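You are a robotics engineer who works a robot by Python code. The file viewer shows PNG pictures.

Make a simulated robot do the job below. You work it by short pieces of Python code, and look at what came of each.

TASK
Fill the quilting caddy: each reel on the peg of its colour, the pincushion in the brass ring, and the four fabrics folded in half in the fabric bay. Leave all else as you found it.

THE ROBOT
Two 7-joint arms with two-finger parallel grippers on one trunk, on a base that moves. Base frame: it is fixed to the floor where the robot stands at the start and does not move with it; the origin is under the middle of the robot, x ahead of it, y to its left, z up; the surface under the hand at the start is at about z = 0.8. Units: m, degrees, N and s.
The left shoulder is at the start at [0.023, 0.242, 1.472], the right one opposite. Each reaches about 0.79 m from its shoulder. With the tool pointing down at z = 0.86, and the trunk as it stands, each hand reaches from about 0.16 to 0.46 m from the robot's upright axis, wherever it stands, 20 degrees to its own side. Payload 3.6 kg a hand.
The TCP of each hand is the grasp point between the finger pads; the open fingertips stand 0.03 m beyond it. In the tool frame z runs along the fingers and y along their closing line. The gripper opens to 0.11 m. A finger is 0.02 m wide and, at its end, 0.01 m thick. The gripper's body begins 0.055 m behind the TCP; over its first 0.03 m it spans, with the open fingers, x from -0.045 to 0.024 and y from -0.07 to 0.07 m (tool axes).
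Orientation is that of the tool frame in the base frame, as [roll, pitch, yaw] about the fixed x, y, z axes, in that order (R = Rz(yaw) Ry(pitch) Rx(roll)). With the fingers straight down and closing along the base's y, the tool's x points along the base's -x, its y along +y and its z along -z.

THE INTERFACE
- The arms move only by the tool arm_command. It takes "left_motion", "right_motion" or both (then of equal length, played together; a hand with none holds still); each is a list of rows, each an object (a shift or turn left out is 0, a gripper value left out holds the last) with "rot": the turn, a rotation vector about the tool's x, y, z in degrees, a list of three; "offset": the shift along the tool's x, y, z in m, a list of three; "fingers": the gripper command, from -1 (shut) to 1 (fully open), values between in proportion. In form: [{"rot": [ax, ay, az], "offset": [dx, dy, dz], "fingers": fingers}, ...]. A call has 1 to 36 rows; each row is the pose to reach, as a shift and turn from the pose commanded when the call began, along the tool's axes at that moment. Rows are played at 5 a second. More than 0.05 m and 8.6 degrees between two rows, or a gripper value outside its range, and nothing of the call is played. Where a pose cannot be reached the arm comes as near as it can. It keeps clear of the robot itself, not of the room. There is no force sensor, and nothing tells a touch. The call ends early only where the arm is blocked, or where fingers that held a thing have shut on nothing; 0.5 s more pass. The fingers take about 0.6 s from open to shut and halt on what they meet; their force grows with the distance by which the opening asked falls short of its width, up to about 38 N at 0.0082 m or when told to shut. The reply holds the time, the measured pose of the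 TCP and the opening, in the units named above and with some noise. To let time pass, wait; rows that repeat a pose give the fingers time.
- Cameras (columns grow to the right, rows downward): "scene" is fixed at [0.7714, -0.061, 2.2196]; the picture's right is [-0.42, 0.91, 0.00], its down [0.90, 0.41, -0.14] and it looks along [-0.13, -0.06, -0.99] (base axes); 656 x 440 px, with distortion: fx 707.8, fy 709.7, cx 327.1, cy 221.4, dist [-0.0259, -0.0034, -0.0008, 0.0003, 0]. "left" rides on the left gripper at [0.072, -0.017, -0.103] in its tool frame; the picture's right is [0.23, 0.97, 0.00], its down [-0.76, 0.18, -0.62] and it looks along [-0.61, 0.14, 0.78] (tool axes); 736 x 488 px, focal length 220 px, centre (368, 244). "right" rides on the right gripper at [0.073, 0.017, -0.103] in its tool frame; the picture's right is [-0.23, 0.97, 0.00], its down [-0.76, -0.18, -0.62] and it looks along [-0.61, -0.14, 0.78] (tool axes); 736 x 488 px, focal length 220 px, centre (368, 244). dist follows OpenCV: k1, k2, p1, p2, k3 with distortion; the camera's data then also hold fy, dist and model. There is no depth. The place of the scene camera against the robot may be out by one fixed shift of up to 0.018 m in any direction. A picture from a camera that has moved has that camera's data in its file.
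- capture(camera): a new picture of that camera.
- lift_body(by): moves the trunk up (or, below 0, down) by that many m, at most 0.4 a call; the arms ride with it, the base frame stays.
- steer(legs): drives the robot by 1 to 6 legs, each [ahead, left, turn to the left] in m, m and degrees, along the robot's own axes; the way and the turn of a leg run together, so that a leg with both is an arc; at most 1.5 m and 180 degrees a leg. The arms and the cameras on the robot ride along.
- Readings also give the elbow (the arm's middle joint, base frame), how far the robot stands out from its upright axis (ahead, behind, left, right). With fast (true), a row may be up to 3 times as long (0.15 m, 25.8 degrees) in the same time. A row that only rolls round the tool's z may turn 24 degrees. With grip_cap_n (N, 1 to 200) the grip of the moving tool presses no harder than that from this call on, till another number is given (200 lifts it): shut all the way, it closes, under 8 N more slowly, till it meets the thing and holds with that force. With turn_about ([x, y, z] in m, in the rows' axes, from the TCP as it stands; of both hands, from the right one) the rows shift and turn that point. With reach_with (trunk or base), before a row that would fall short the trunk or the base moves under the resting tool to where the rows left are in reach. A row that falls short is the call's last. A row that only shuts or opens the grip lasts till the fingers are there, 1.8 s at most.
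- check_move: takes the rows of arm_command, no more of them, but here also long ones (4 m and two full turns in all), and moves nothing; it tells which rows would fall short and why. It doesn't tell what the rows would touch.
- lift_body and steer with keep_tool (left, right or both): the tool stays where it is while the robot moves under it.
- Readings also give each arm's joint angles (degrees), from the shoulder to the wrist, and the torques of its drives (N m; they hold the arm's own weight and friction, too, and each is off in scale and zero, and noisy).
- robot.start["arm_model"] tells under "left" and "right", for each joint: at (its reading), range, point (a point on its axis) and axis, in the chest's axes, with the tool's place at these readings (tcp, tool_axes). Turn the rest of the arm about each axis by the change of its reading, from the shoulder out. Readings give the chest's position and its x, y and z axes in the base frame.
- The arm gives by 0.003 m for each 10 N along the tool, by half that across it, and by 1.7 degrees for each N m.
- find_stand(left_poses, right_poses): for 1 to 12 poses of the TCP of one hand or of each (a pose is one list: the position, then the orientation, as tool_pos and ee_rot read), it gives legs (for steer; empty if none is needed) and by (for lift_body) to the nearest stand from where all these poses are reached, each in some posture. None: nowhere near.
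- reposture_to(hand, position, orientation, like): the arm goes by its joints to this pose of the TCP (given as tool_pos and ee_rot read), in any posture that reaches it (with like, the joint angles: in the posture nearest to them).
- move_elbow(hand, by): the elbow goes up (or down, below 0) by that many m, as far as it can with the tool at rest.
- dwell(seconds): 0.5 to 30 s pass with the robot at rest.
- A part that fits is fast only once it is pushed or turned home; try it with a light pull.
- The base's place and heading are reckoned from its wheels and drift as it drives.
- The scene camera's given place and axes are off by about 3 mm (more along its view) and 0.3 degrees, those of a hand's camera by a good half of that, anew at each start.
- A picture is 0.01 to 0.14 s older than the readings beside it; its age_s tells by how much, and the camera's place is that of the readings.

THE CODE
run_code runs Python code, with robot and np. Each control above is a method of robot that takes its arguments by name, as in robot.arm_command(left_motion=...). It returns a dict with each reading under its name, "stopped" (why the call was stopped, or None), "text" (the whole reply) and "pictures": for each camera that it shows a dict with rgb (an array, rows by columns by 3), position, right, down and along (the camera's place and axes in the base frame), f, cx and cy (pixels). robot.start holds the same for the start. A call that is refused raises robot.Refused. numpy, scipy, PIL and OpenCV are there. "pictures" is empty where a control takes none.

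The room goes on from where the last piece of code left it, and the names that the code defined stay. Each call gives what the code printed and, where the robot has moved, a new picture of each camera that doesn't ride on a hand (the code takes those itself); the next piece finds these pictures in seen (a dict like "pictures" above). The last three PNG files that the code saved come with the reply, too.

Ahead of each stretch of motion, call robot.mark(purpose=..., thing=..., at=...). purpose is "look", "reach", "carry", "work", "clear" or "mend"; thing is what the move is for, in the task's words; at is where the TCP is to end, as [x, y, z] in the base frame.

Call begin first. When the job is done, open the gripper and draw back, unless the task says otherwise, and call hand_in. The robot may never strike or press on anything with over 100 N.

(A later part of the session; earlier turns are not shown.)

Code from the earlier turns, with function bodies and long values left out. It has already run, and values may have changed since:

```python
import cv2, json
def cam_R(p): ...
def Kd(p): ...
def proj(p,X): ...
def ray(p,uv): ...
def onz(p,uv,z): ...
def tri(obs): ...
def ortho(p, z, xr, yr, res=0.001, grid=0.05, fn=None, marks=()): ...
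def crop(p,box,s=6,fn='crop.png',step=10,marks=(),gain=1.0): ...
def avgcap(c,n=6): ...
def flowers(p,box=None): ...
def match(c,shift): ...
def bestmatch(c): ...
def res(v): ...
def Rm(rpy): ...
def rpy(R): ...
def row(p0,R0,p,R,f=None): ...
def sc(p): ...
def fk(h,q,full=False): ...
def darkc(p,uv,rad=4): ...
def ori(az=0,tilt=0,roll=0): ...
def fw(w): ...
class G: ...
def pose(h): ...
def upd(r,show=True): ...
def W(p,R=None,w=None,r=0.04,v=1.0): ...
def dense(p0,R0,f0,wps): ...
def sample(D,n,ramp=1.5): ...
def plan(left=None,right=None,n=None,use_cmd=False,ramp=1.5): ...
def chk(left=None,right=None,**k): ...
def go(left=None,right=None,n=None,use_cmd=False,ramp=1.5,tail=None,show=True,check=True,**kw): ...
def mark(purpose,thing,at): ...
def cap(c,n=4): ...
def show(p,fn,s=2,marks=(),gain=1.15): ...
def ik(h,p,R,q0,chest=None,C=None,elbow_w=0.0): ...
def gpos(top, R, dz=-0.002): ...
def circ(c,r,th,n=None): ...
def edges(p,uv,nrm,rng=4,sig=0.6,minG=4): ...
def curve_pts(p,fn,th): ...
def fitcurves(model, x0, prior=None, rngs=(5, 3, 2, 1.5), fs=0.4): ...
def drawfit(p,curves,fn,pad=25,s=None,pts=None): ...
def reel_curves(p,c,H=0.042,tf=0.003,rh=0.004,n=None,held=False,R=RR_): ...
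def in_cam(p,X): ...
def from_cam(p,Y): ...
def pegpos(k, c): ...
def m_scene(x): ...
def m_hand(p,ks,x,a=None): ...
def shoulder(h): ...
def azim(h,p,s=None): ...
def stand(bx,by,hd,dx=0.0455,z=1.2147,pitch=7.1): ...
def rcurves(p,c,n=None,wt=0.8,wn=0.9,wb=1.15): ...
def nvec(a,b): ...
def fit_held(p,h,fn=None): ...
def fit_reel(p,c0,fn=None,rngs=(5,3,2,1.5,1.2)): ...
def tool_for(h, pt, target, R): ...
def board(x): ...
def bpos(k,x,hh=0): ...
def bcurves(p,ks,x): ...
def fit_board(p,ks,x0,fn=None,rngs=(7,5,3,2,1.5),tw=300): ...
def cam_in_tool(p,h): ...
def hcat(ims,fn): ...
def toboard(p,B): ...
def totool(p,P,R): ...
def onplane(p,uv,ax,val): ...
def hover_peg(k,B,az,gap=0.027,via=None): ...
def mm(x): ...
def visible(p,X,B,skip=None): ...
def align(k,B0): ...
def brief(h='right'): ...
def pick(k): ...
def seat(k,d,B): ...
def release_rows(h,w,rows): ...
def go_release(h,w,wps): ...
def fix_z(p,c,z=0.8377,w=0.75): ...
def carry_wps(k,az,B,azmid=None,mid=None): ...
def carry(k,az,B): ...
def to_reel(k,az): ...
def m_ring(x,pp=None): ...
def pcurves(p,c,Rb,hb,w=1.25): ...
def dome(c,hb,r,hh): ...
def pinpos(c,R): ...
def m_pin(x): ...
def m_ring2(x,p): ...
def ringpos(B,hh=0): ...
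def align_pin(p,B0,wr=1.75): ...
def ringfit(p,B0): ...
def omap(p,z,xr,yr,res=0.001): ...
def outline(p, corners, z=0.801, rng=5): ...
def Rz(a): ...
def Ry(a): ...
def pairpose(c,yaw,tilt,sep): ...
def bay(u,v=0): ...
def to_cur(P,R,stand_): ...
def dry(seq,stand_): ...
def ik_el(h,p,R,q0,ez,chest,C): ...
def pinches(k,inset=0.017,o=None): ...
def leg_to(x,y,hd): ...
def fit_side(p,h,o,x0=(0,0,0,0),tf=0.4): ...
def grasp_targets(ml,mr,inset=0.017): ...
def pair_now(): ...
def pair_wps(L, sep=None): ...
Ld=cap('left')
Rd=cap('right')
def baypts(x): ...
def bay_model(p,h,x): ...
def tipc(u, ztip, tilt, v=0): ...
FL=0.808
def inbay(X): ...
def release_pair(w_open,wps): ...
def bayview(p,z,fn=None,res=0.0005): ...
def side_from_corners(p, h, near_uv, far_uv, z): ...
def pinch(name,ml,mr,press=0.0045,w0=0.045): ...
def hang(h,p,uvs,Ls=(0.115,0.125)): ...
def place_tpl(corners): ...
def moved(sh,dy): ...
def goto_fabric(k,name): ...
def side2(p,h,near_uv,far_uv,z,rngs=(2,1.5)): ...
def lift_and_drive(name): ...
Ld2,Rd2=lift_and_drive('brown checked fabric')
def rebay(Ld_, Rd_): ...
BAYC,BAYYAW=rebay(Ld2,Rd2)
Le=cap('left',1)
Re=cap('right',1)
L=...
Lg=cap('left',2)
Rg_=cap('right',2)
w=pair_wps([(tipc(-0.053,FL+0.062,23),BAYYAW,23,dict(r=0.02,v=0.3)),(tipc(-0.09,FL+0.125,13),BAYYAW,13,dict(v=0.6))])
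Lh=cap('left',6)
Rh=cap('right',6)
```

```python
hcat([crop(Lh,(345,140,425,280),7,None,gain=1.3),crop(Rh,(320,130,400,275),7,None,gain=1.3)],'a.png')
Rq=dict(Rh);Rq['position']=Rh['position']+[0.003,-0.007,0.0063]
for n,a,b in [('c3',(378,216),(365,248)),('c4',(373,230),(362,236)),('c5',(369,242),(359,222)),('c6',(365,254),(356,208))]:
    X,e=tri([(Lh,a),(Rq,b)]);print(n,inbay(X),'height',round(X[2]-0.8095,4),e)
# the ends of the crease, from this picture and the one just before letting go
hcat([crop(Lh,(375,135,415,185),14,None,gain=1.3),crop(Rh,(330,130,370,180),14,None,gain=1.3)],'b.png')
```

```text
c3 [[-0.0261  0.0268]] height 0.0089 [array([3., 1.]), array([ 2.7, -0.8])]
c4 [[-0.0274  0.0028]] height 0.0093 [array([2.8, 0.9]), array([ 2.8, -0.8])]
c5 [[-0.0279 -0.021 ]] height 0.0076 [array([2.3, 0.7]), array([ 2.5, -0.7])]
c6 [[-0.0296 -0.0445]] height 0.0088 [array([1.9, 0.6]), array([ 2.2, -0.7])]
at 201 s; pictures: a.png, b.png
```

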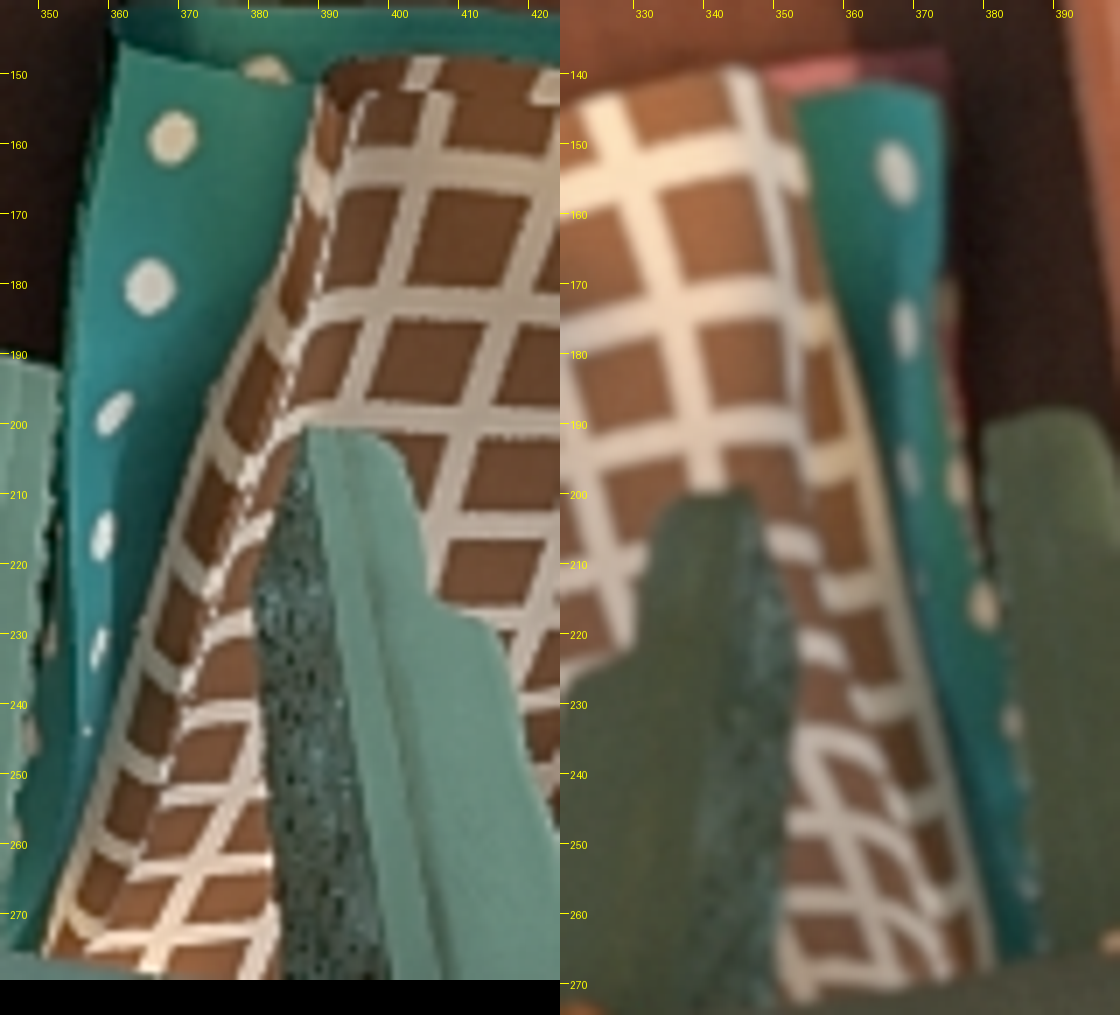

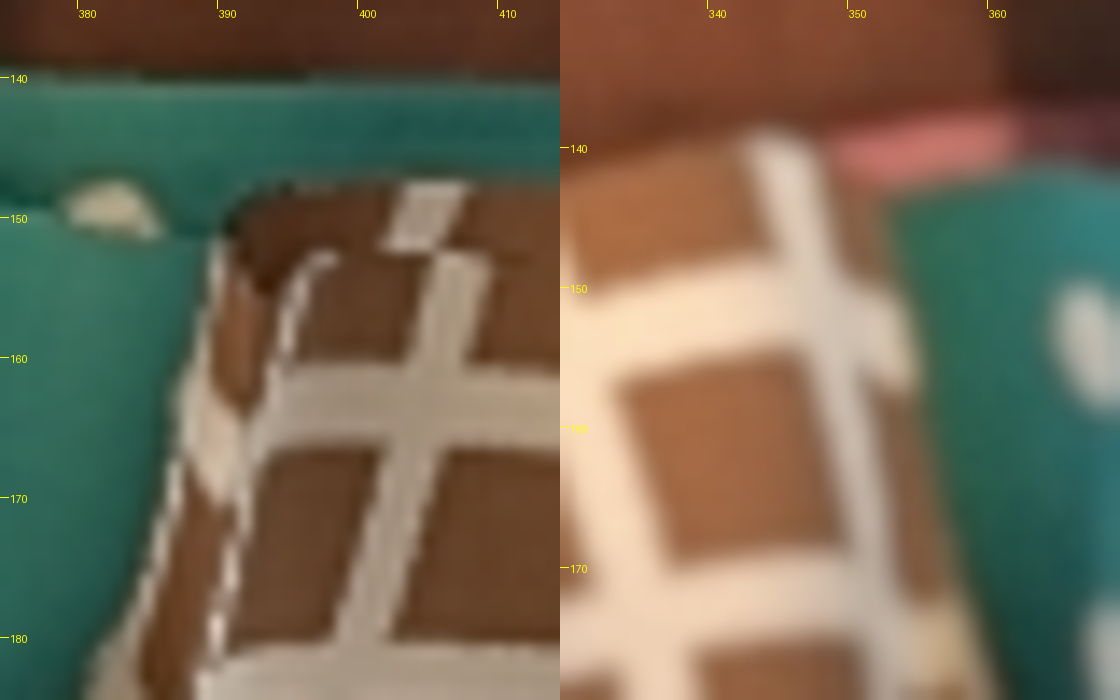

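```python
c,yaw,sep=pinches('floral');PS=(*(c-Rz(yaw)[:2,0]*0.43),yaw);print(c,yaw,PS,leg_to(*PS))
La,Ra=goto_fabric('floral','flowered fabric')
```

```text
[ 0.54385987 -0.29158123] -6.816789503109657 (np.float64(0.11689964163410282), np.float64(-0.24054240886581268), np.float64(-6.816789503109657)) [-0.08808607546219417, -0.7051947219949376, -5.716789503109657]
t 207.6 stopped None base [0.1183, -0.2379, -6.7] chest [0.1615, -0.2422, 1.215]
  left [0.5554, -0.1795, 0.8968] [-179.9, -0.3, 83.5] w 0.0461 q [66.2, 29.5, -75.3, 105.7, 103.6, -117.9, 21.2] el [0.469, 0.0959, 1.0729]
  right [0.5321, -0.3885, 0.8979] [179.8, -0.2, -96.5] w 0.0461 q [42.3, 15.5, -43.8, 105.3, 145.7, 163.0, 70.3] el [0.3379, -0.5711, 0.9751]
at 208 s; pictures: scene, a.png
```

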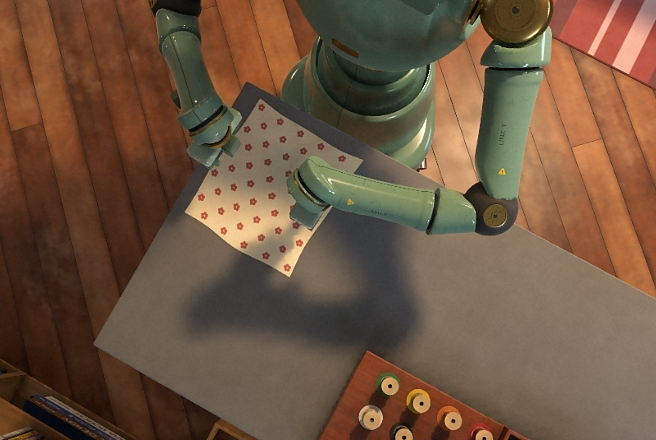

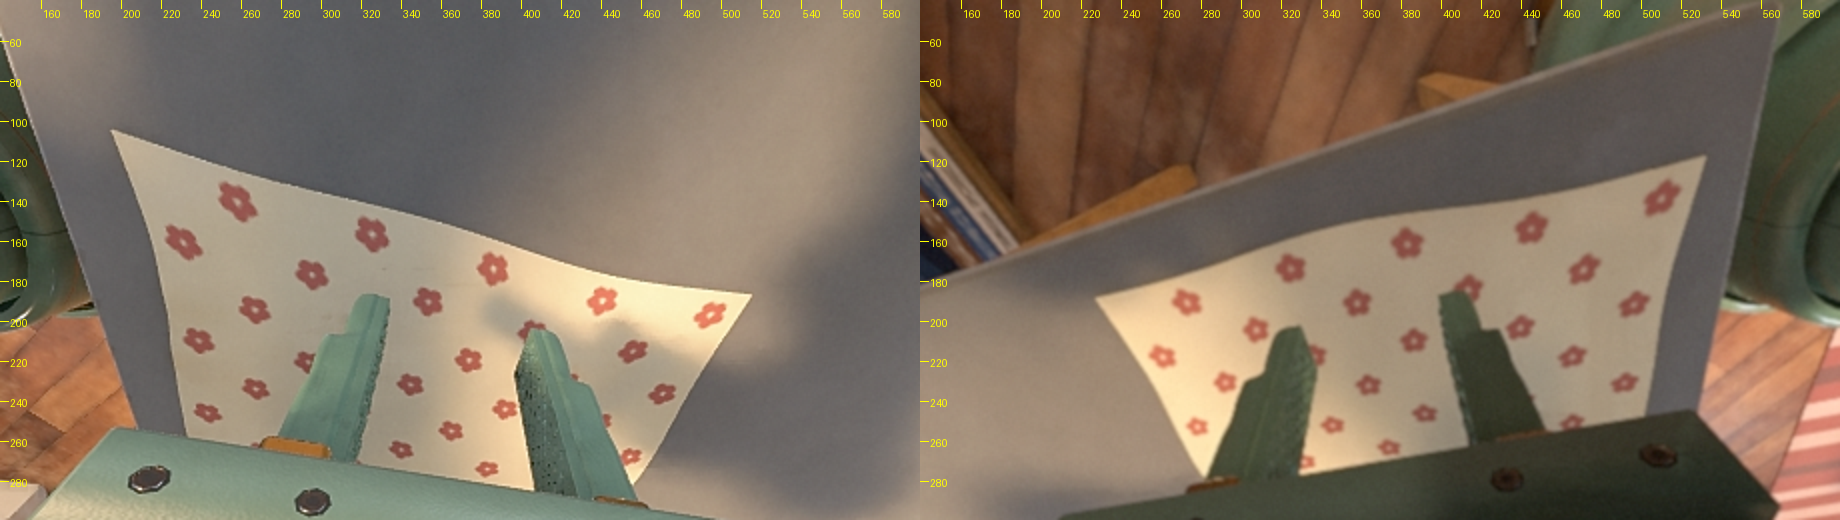

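```python
ml,i1=side2(La,'left',(194,103.5),(516,186.5),0.8014,rngs=(3,2,1.5));mr,i2=side2(Ra,'right',(533,116.5),(226,188),0.7952,rngs=(3,2,1.5))
hcat([i1,i2],'c.png')
assert abs(ml[2]-0.8014)<0.002 and abs(mr[2]-0.7952)<0.002
u=(ml-mr)*[1,1,0];u/=np.linalg.norm(u)
Lb,Rb=pinch('flowered fabric',ml+u*0.007,mr)
```

```text
left edge length 0.2834
left refined by [-0.1  0.3  0.3] res 0.13 mid [ 0.5559 -0.1621  0.8017]
right edge length 0.2822
right refined by [-0.6  0.3  0.1] res 0.08 mid [ 0.5282 -0.4064  0.7953]
t 215.4 left [0.5544, -0.1755, 0.8317] [179.9, -0.1, 83.5] w 0.0022 q [57.9, 28.5, -75.1, 99.8, 91.1, -109.9, 12.2] el [0.448, 0.0931, 1.0371] None [0.1597, -0.2418, 1.2152]
  lag mm [-0.1 -0.5  3.2]
t 215.4 right [0.5287, -0.3892, 0.8308] [180.0, 0.2, -96.4] w 0.0022 q [29.9, 8.5, -35.1, 99.3, 141.7, 147.4, 69.5] el [0.2909, -0.5298, 0.9361] None [0.1597, -0.2418, 1.2152]
  lag mm [-1.4  0.3  3.2]
at 216 s; pictures: scene, c.png, a.png, b.png
```

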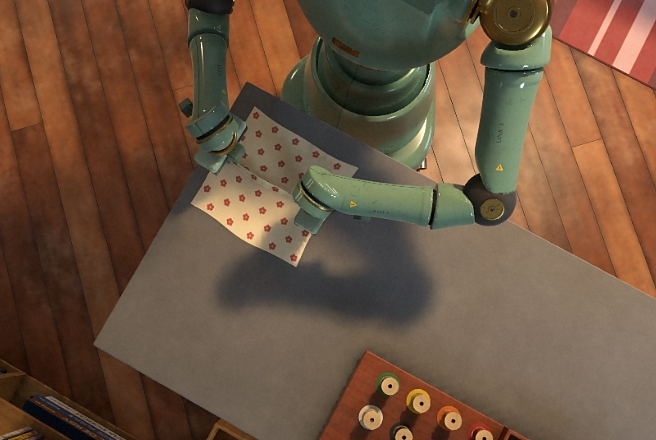

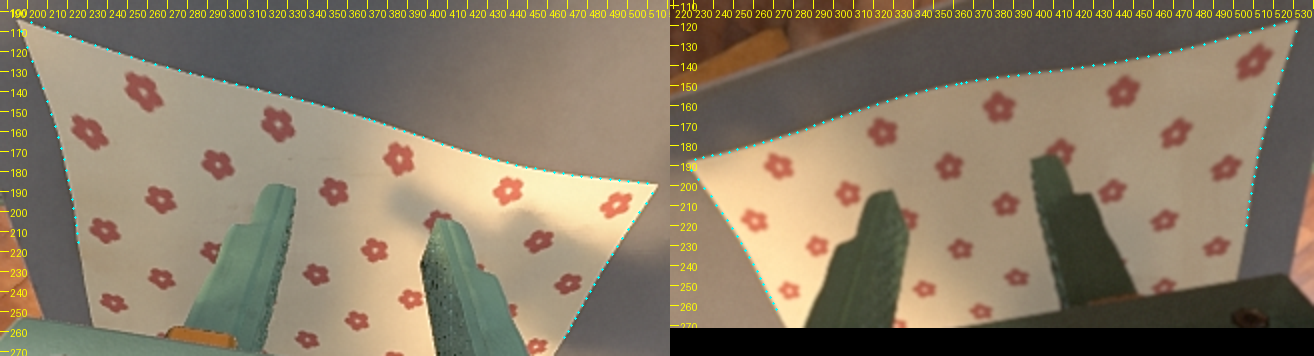

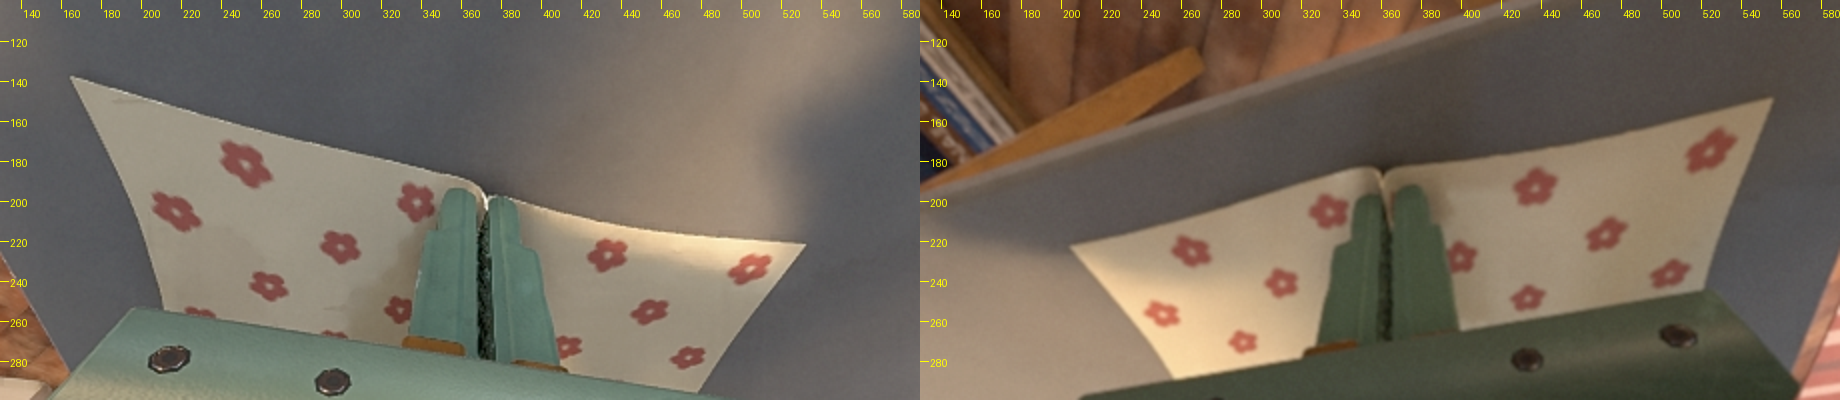

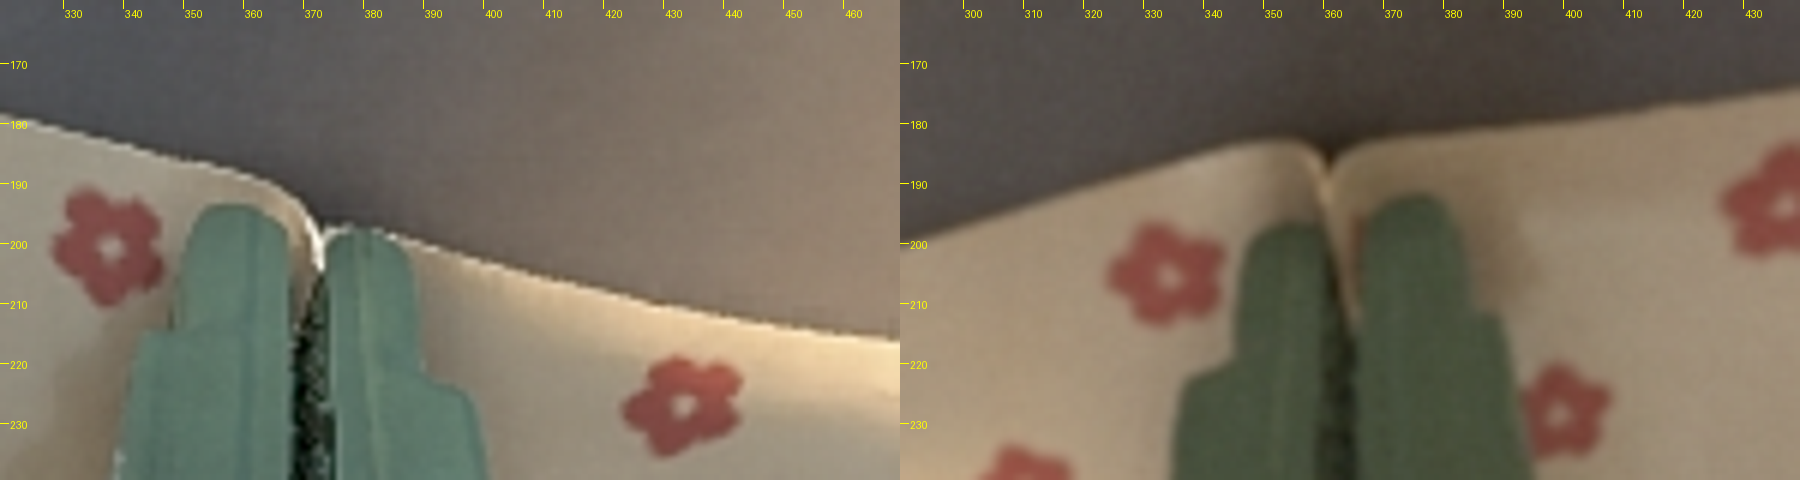

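```python
Ld3,Rd3=lift_and_drive('flowered fabric')
BAYC,BAYYAW=rebay(Ld3,Rd3);print(BAYC,BAYYAW)
```

```text
t 223.4 stopped None base [0.2581, 0.4634, -1.1] chest [0.3013, 0.4647, 1.2155]
  left [0.7264, 0.5666, 0.9993] [162.2, -0.2, 88.6] w 0.0022 q [76.9, 31.9, -73.1, 115.3, 101.4, -122.3, 28.1] el [0.594, 0.842, 1.125]
  right [0.7223, 0.3526, 0.9995] [-161.9, -0.3, -91.5] w 0.0022 q [54.7, 18.6, -46.6, 114.8, 142.4, 165.6, 73.7] el [0.5509, 0.139, 1.024]
[416.   80.3] 0.9 [-2.7  9.1  0. ]
[552.5 130.1] 0.93 [-3.1 10.4  0. ]
[354.2 138.5] 0.98 [-2.9  9.7  0. ]
[215.1 157.2] 0.95 [-2.1 10.3  0. ]
[0.90286133 0.48087839] -4.169605774758708
at 224 s; pictures: scene, a.png
```

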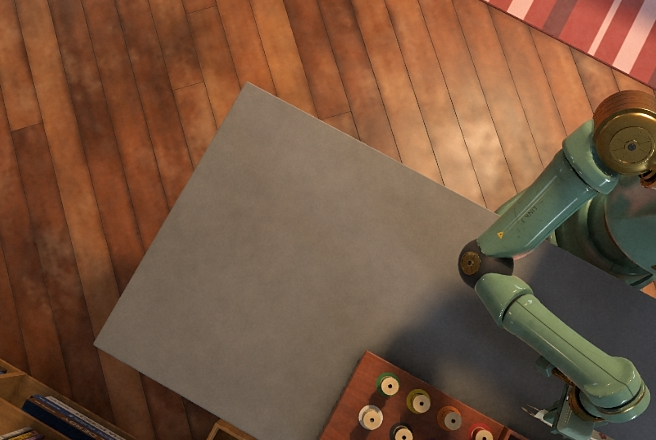

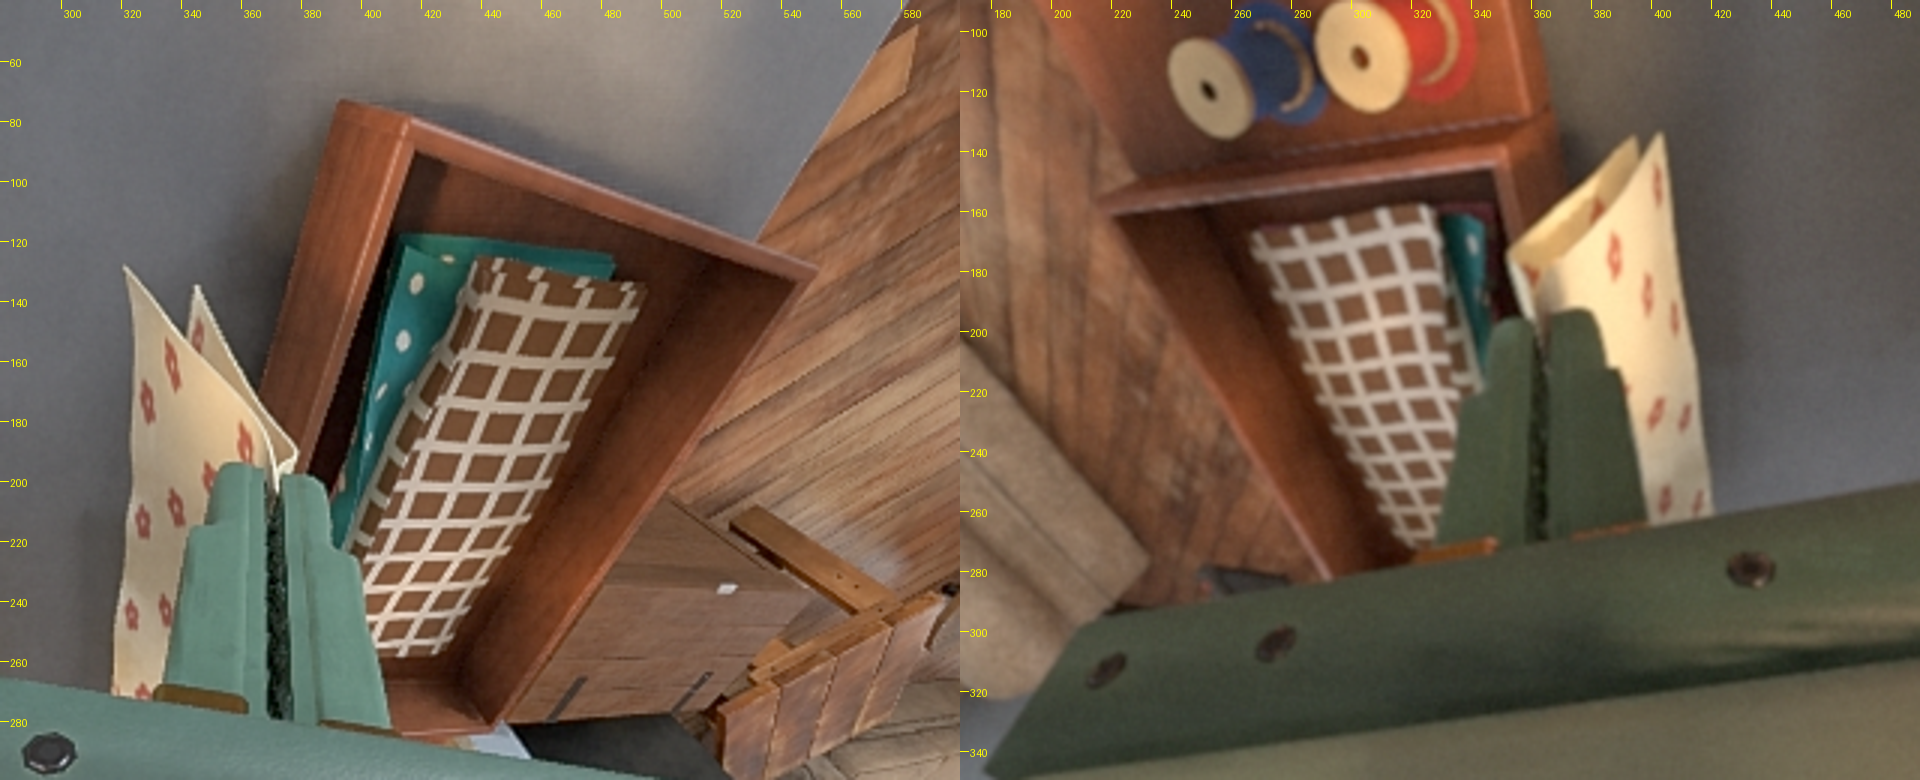

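```python
L=[(tipc(-0.12,1.005,20),BAYYAW,20,dict(r=0.04,v=0.6)),(tipc(0.035,1.002,28),BAYYAW,28,dict(r=0.045,v=0.6)),(tipc(0.082,FL+0.148,30),BAYYAW,30,dict(v=0.35))]
w=pair_wps(L);mark('carry','flowered fabric',w['right'][-1]['p'])
go(**w,show=False);brief('left');brief()
Le=cap('left',1);Re=cap('right',1)
hcat([crop(Le,(60,60,450,300),2,None,step=20,gain=1.3),crop(Re,(310,60,700,300),2,None,step=20,gain=1.3)],'a.png')
hang('left',Le,[(296,125)],(0.122,))
```

```text
t 227.1 left [0.9778, 0.5824, 0.9817] [150.1, 0.2, 85.7] w 0.0022 q [79.6, 9.4, -61.6, 47.2, 69.0, -82.4, -35.6] el [0.628, 0.7261, 1.1328] None [0.3017, 0.4651, 1.2154]
t 227.1 right [0.9624, 0.3704, 0.9814] [-150.2, 0.0, -94.2] w 0.0022 q [68.2, -12.8, -13.0, 45.1, 146.1, 94.6, 83.0] el [0.5959, 0.293, 1.0921] None [0.3017, 0.4651, 1.2154]
left (296, 125) 0.122 [[0.0666 0.1246]] 0.8361
at 227 s; pictures: scene, a.png
```

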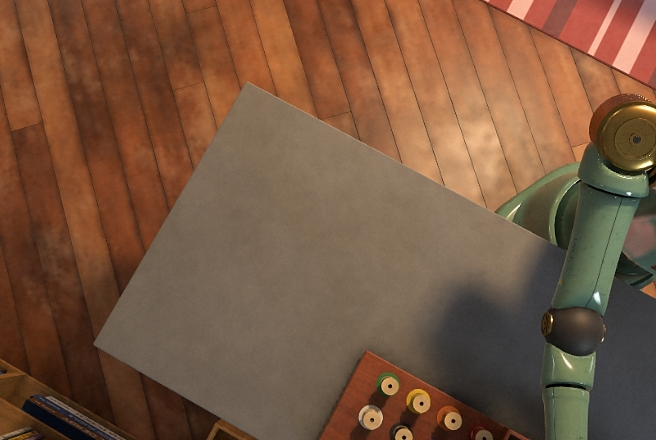

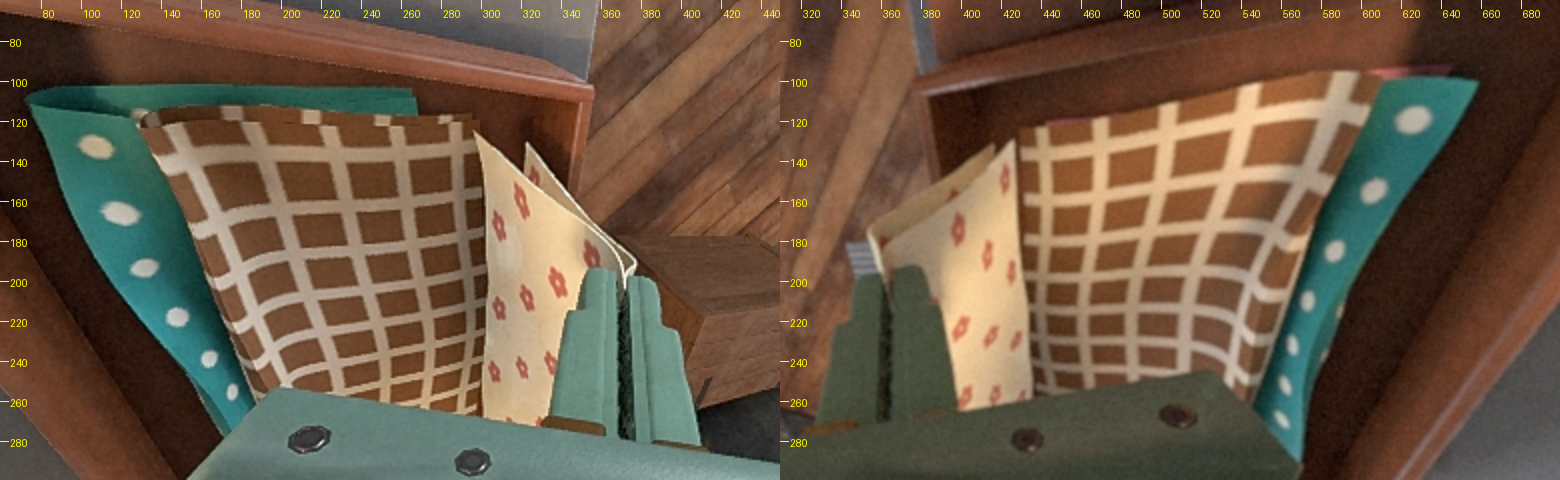

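```python
print(brief('left')); print(brief('right'))
Lh=cap('left',6);Rh=cap('right',6)
show(Lh,'l.png'); show(Rh,'r.png')
```

```text
t 227.1 left [0.9778, 0.5824, 0.9817] [150.1, 0.2, 85.7] w 0.0022 q [79.6, 9.4, -61.6, 47.2, 69.0, -82.4, -35.6] el [0.628, 0.7261, 1.1328] None [0.3017, 0.4651, 1.2154]
None
t 227.1 right [0.9624, 0.3704, 0.9814] [-150.2, 0.0, -94.2] w 0.0022 q [68.2, -12.8, -13.0, 45.1, 146.1, 94.6, 83.0] el [0.5959, 0.293, 1.0921] None [0.3017, 0.4651, 1.2154]
None
at 227 s; pictures: l.png, r.png
```

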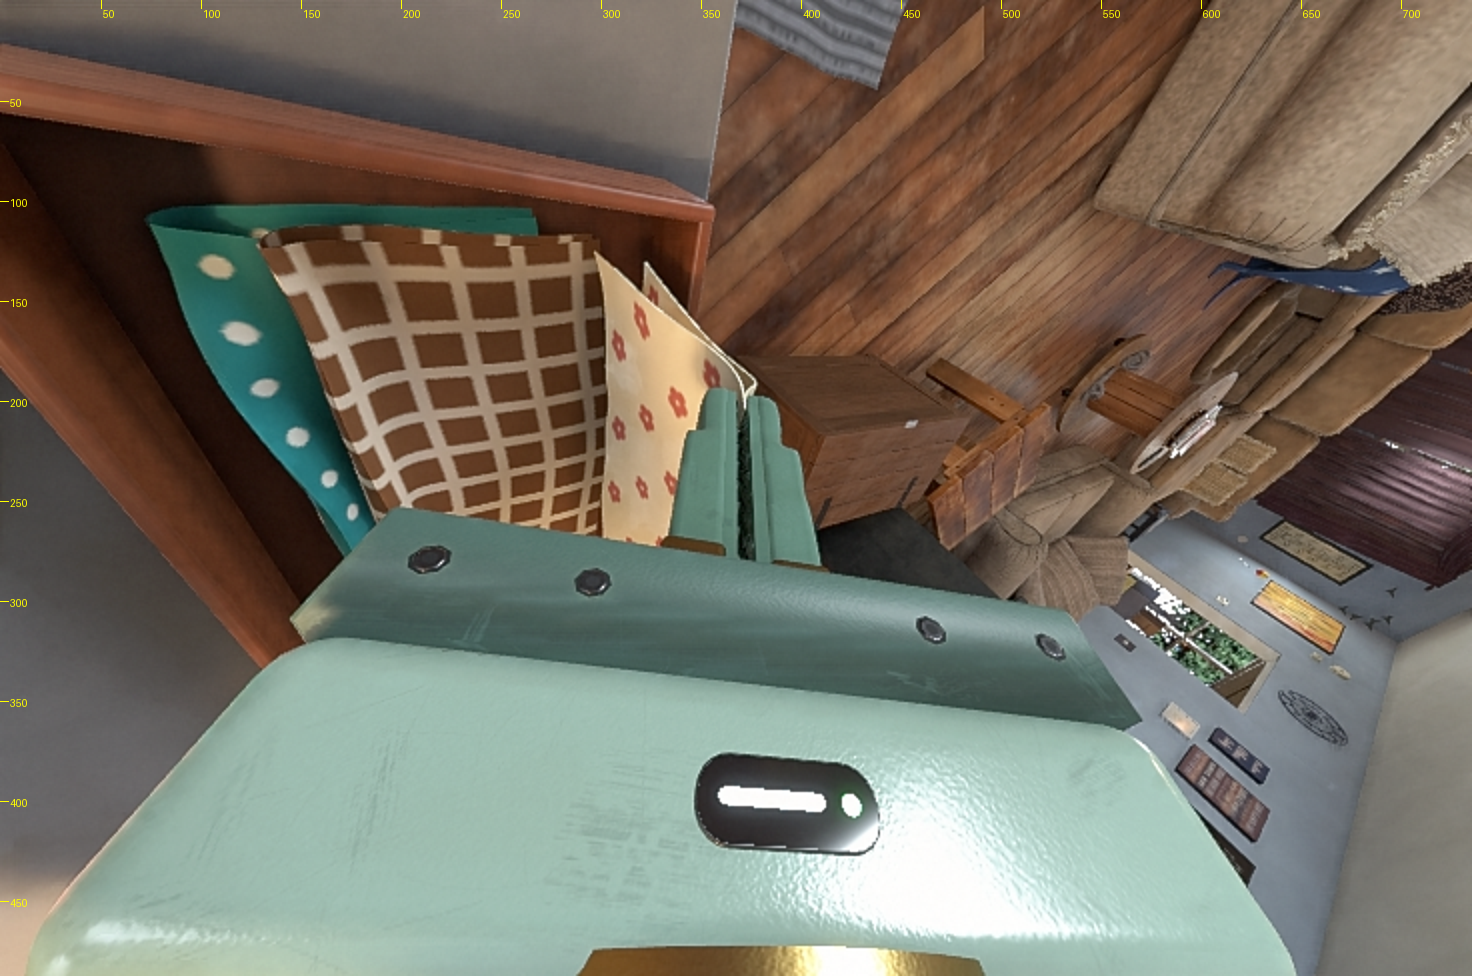

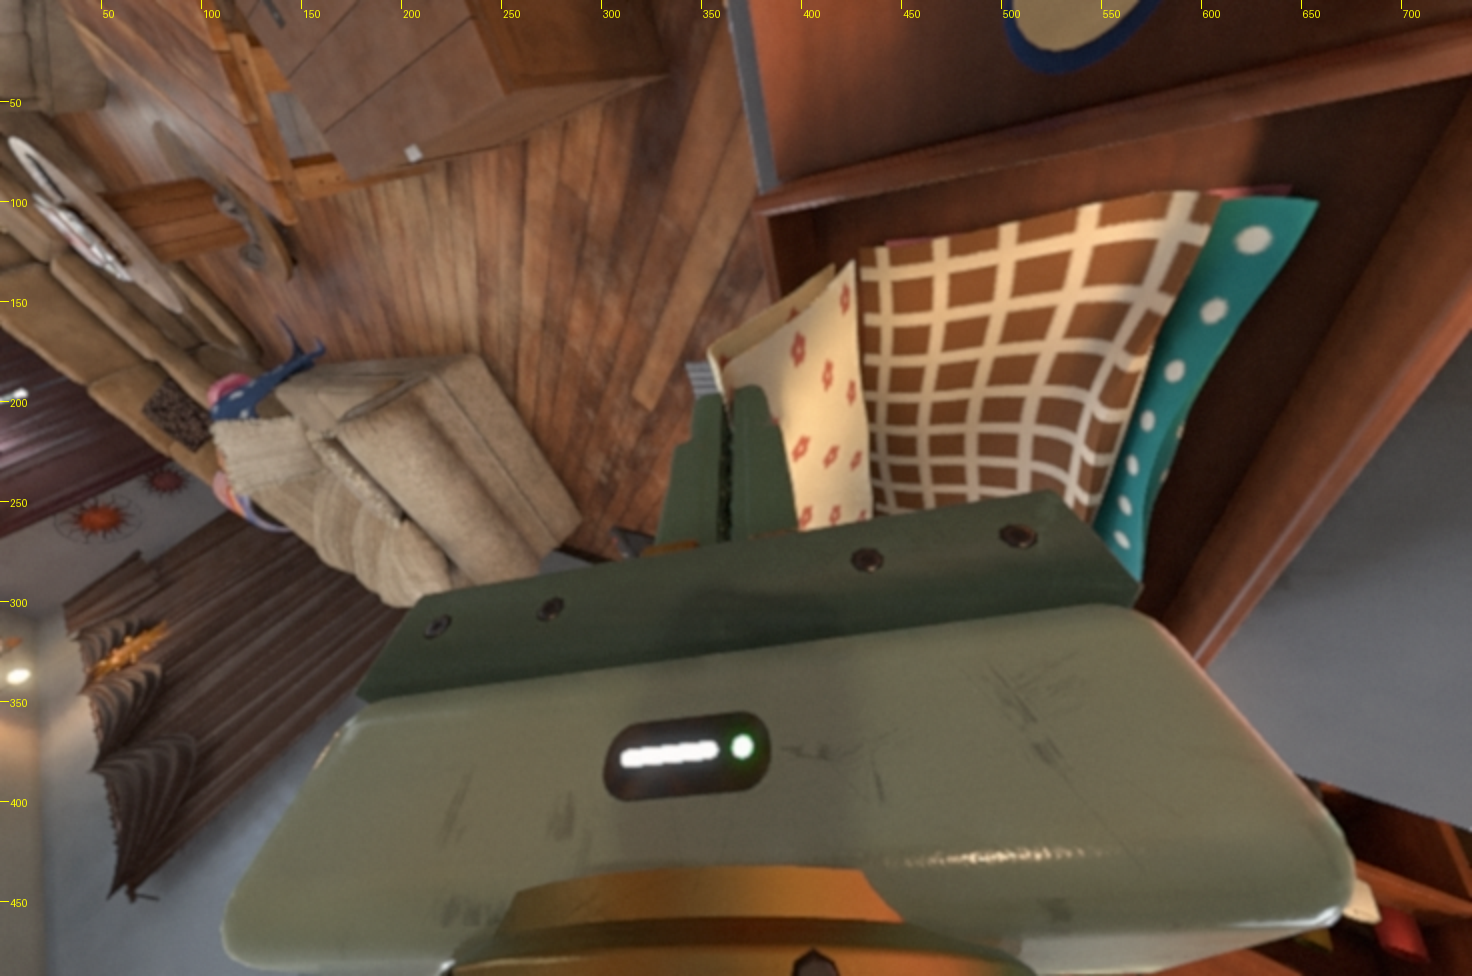

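```python
L=[(tipc(0.078,FL+0.132,30),BAYYAW,30,dict(r=0.012,v=0.3)),(tipc(0.042,FL+0.114,29),BAYYAW,29,dict(r=0.015,v=0.3)),(tipc(-0.025,FL+0.07,28),BAYYAW,28,dict(r=0.02,v=0.3)),(tipc(-0.064,FL+0.04,28),BAYYAW,28,dict(v=0.25))]
w=pair_wps(L); mark('work','flowered fabric',w['right'][-1]['p']); go(**w,show=False)
brief('left');brief('right')
Lh=cap('left',6);Rh=cap('right',6)
show(Lh,'l.png'); show(Rh,'r.png')
```

```text
t 231.8 left [0.8333, 0.5933, 0.875] [151.9, -0.2, 85.9] w 0.0022 q [58.9, 27.9, -66.7, 90.5, 61.0, -90.4, -9.2] el [0.5609, 0.8241, 1.0452] None [0.3015, 0.4651, 1.2159]
t 231.8 right [0.8173, 0.3799, 0.8745] [-151.6, -0.1, -94.1] w 0.0022 q [34.1, -6.0, -25.4, 87.4, 137.7, 108.7, 83.2] el [0.481, 0.2649, 0.95] None [0.3015, 0.4651, 1.2159]
at 232 s; pictures: scene, l.png, r.png
```

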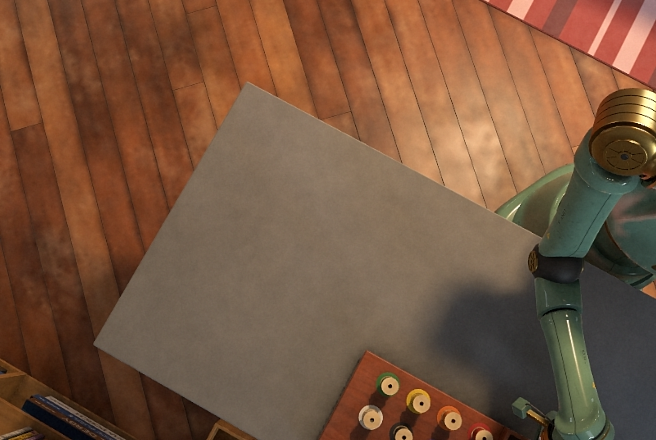

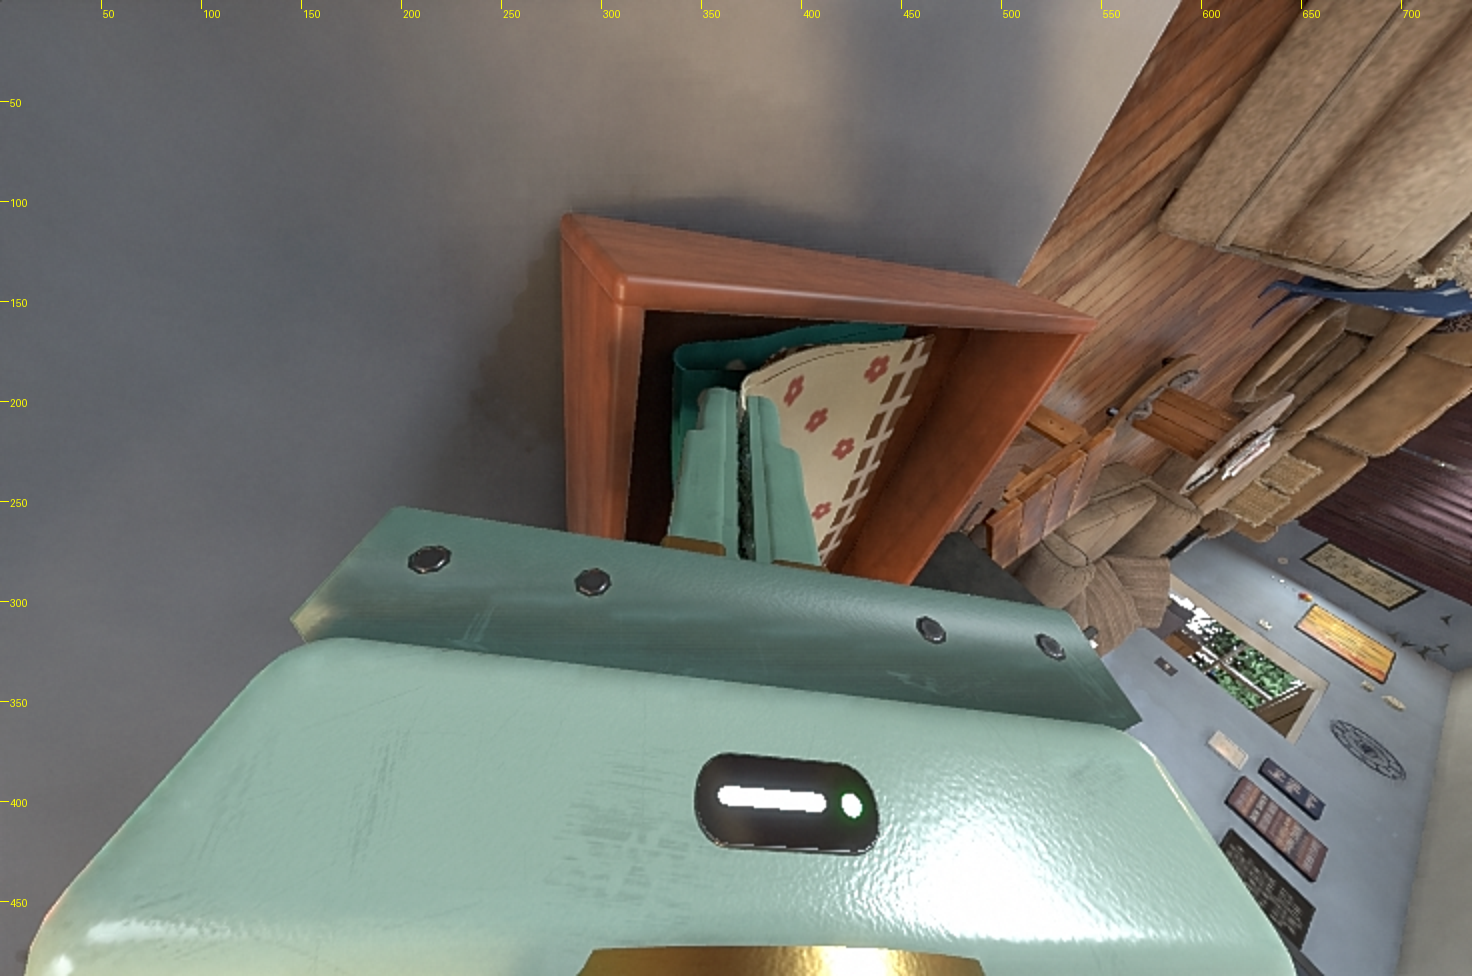

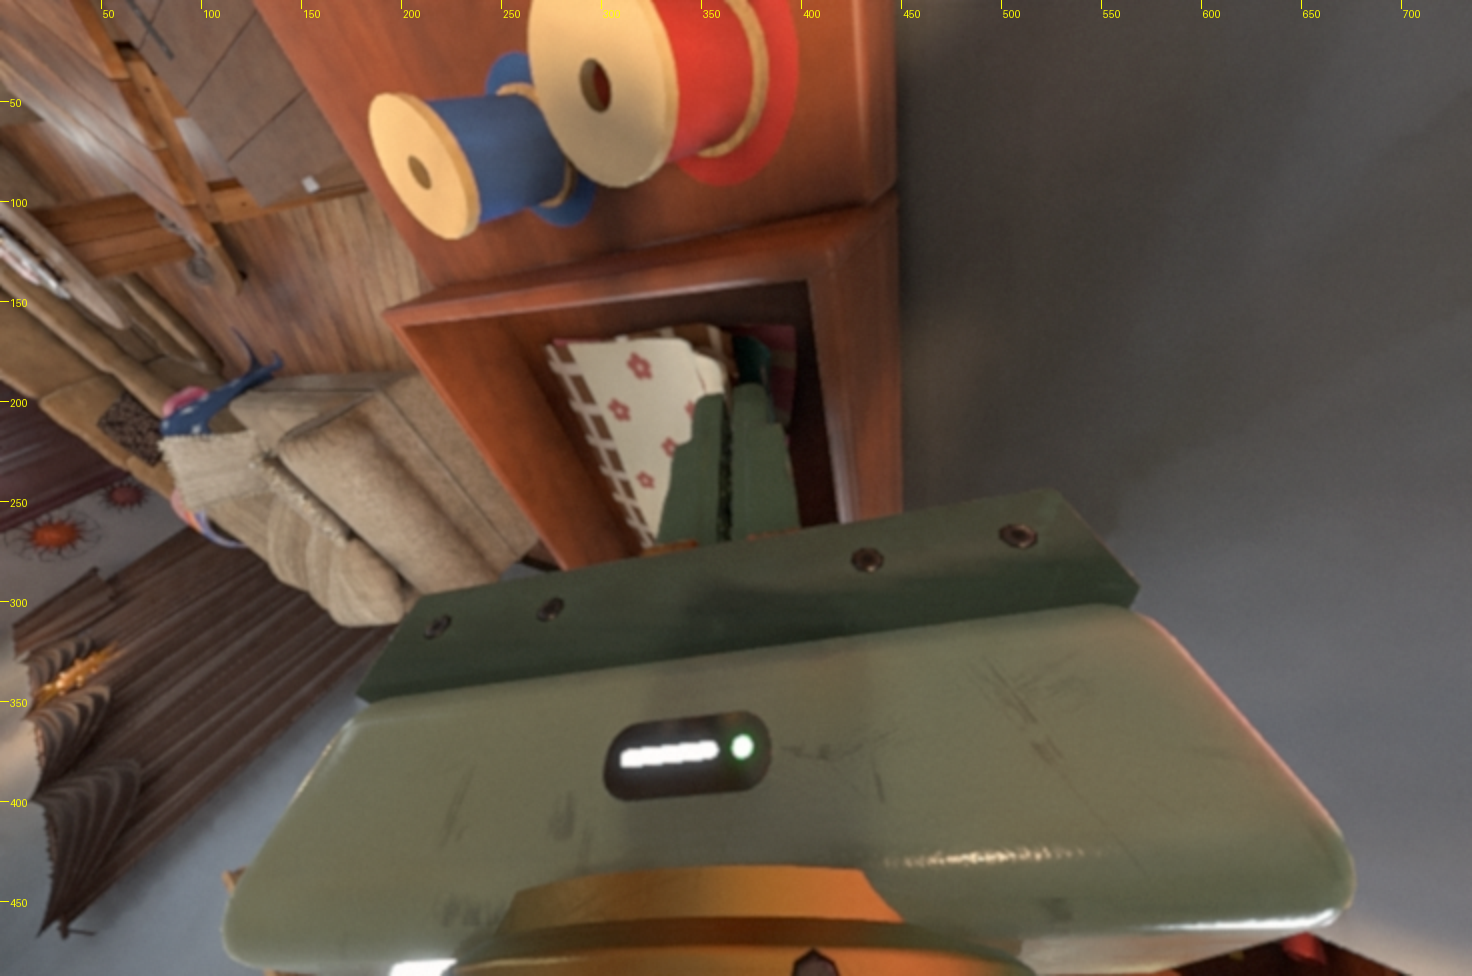

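```python
hcat([crop(Lh,(335,140,495,290),5,None),crop(Rh,(255,140,415,290),5,None)],'c.png')
hcat([bayview(Lh,0.822),bayview(Rh,0.82)],'b.png')
```

```text
at 232 s; pictures: c.png, t0.png, b.png
```

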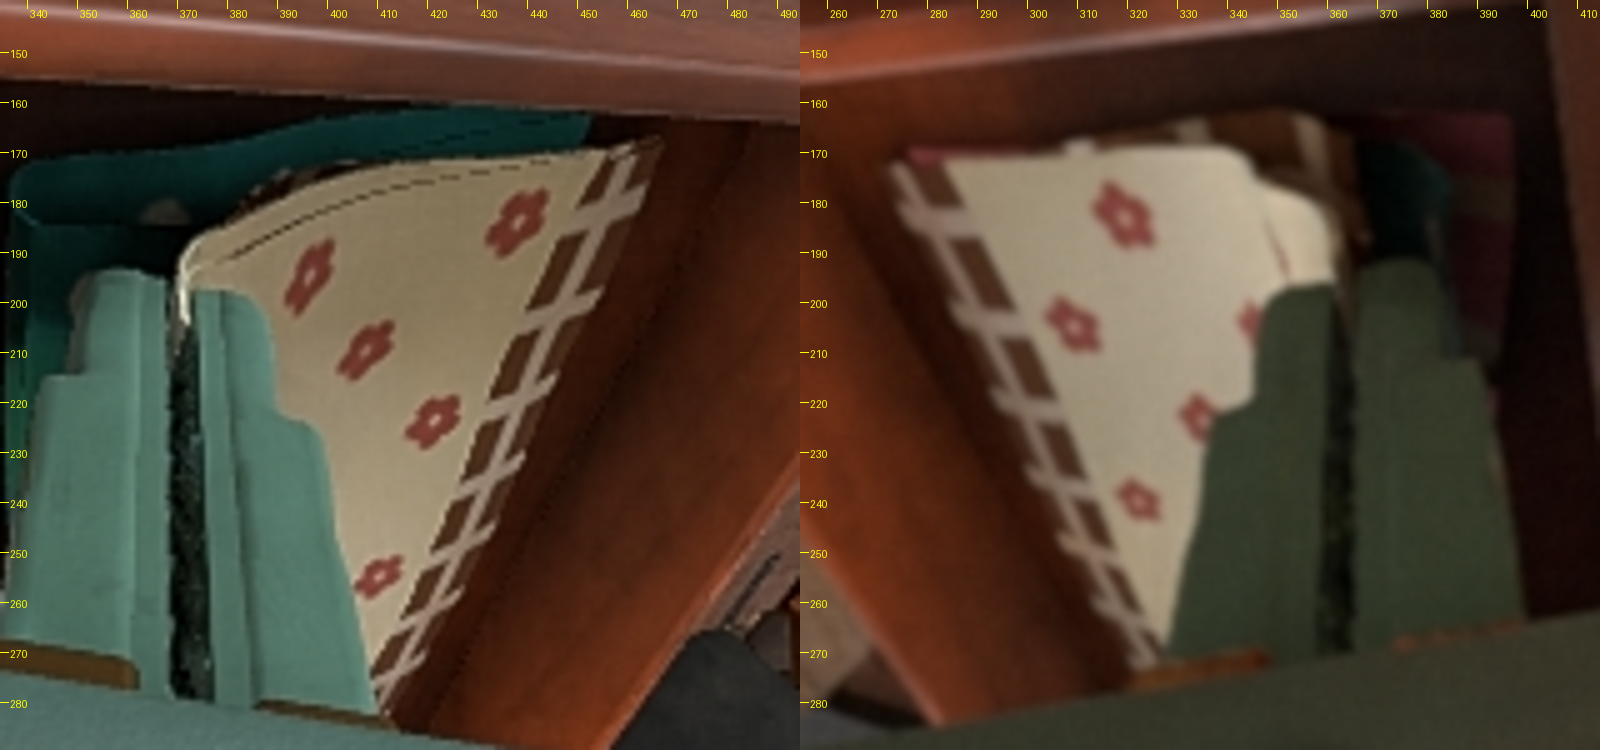

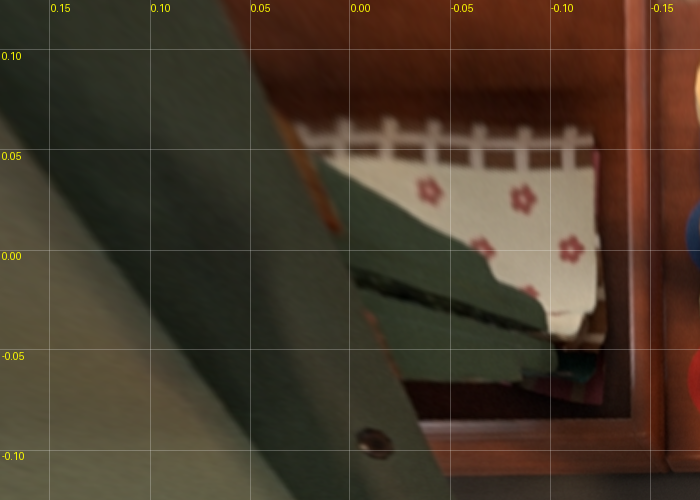

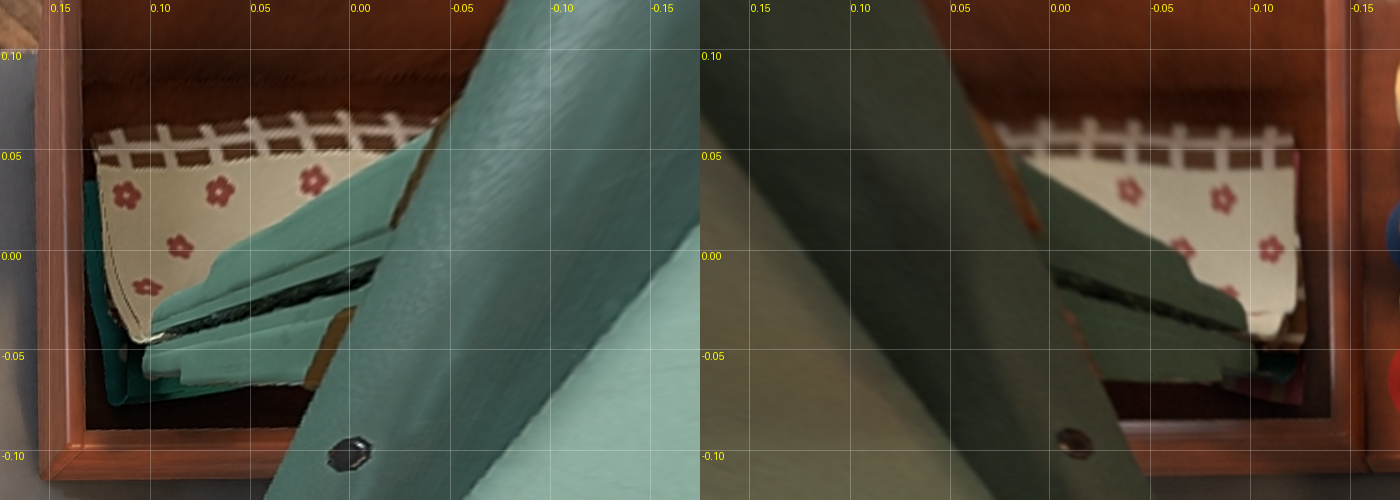

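```python
w=pair_wps([(tipc(-0.08,FL+0.075,26),BAYYAW,26,dict(r=0.02,v=0.3)),(tipc(-0.09,FL+0.13,13),BAYYAW,13,dict(v=0.6))])
mark('clear','flowered fabric',w['right'][-1]['p']); release_pair(0.022,w)
Lh=cap('left',6);Rh=cap('right',6)
hcat([bayview(Lh,0.822),bayview(Rh,0.82)],'b.png')
hcat([crop(Lh,(335,120,495,290),5,None),crop(Rh,(245,115,405,285),5,None)],'c.png')
```

```text
t 234.2 left [0.8141, 0.5949, 0.9672] [167.0, 0.3, 85.8] w 0.0223 q [71.5, 27.5, -64.2, 91.1, 95.6, -115.9, -0.1] el [0.5939, 0.822, 1.1] None [0.3013, 0.4653, 1.2152]
t 234.2 right [0.7993, 0.3819, 0.9677] [-167.4, 0.1, -94.3] w 0.0223 q [53.0, 1.0, -34.0, 87.6, 135.6, 153.1, 66.2] el [0.557, 0.2289, 1.0141] None [0.3013, 0.4653, 1.2152]
at 234 s; pictures: scene, t0.png, b.png, c.png
```

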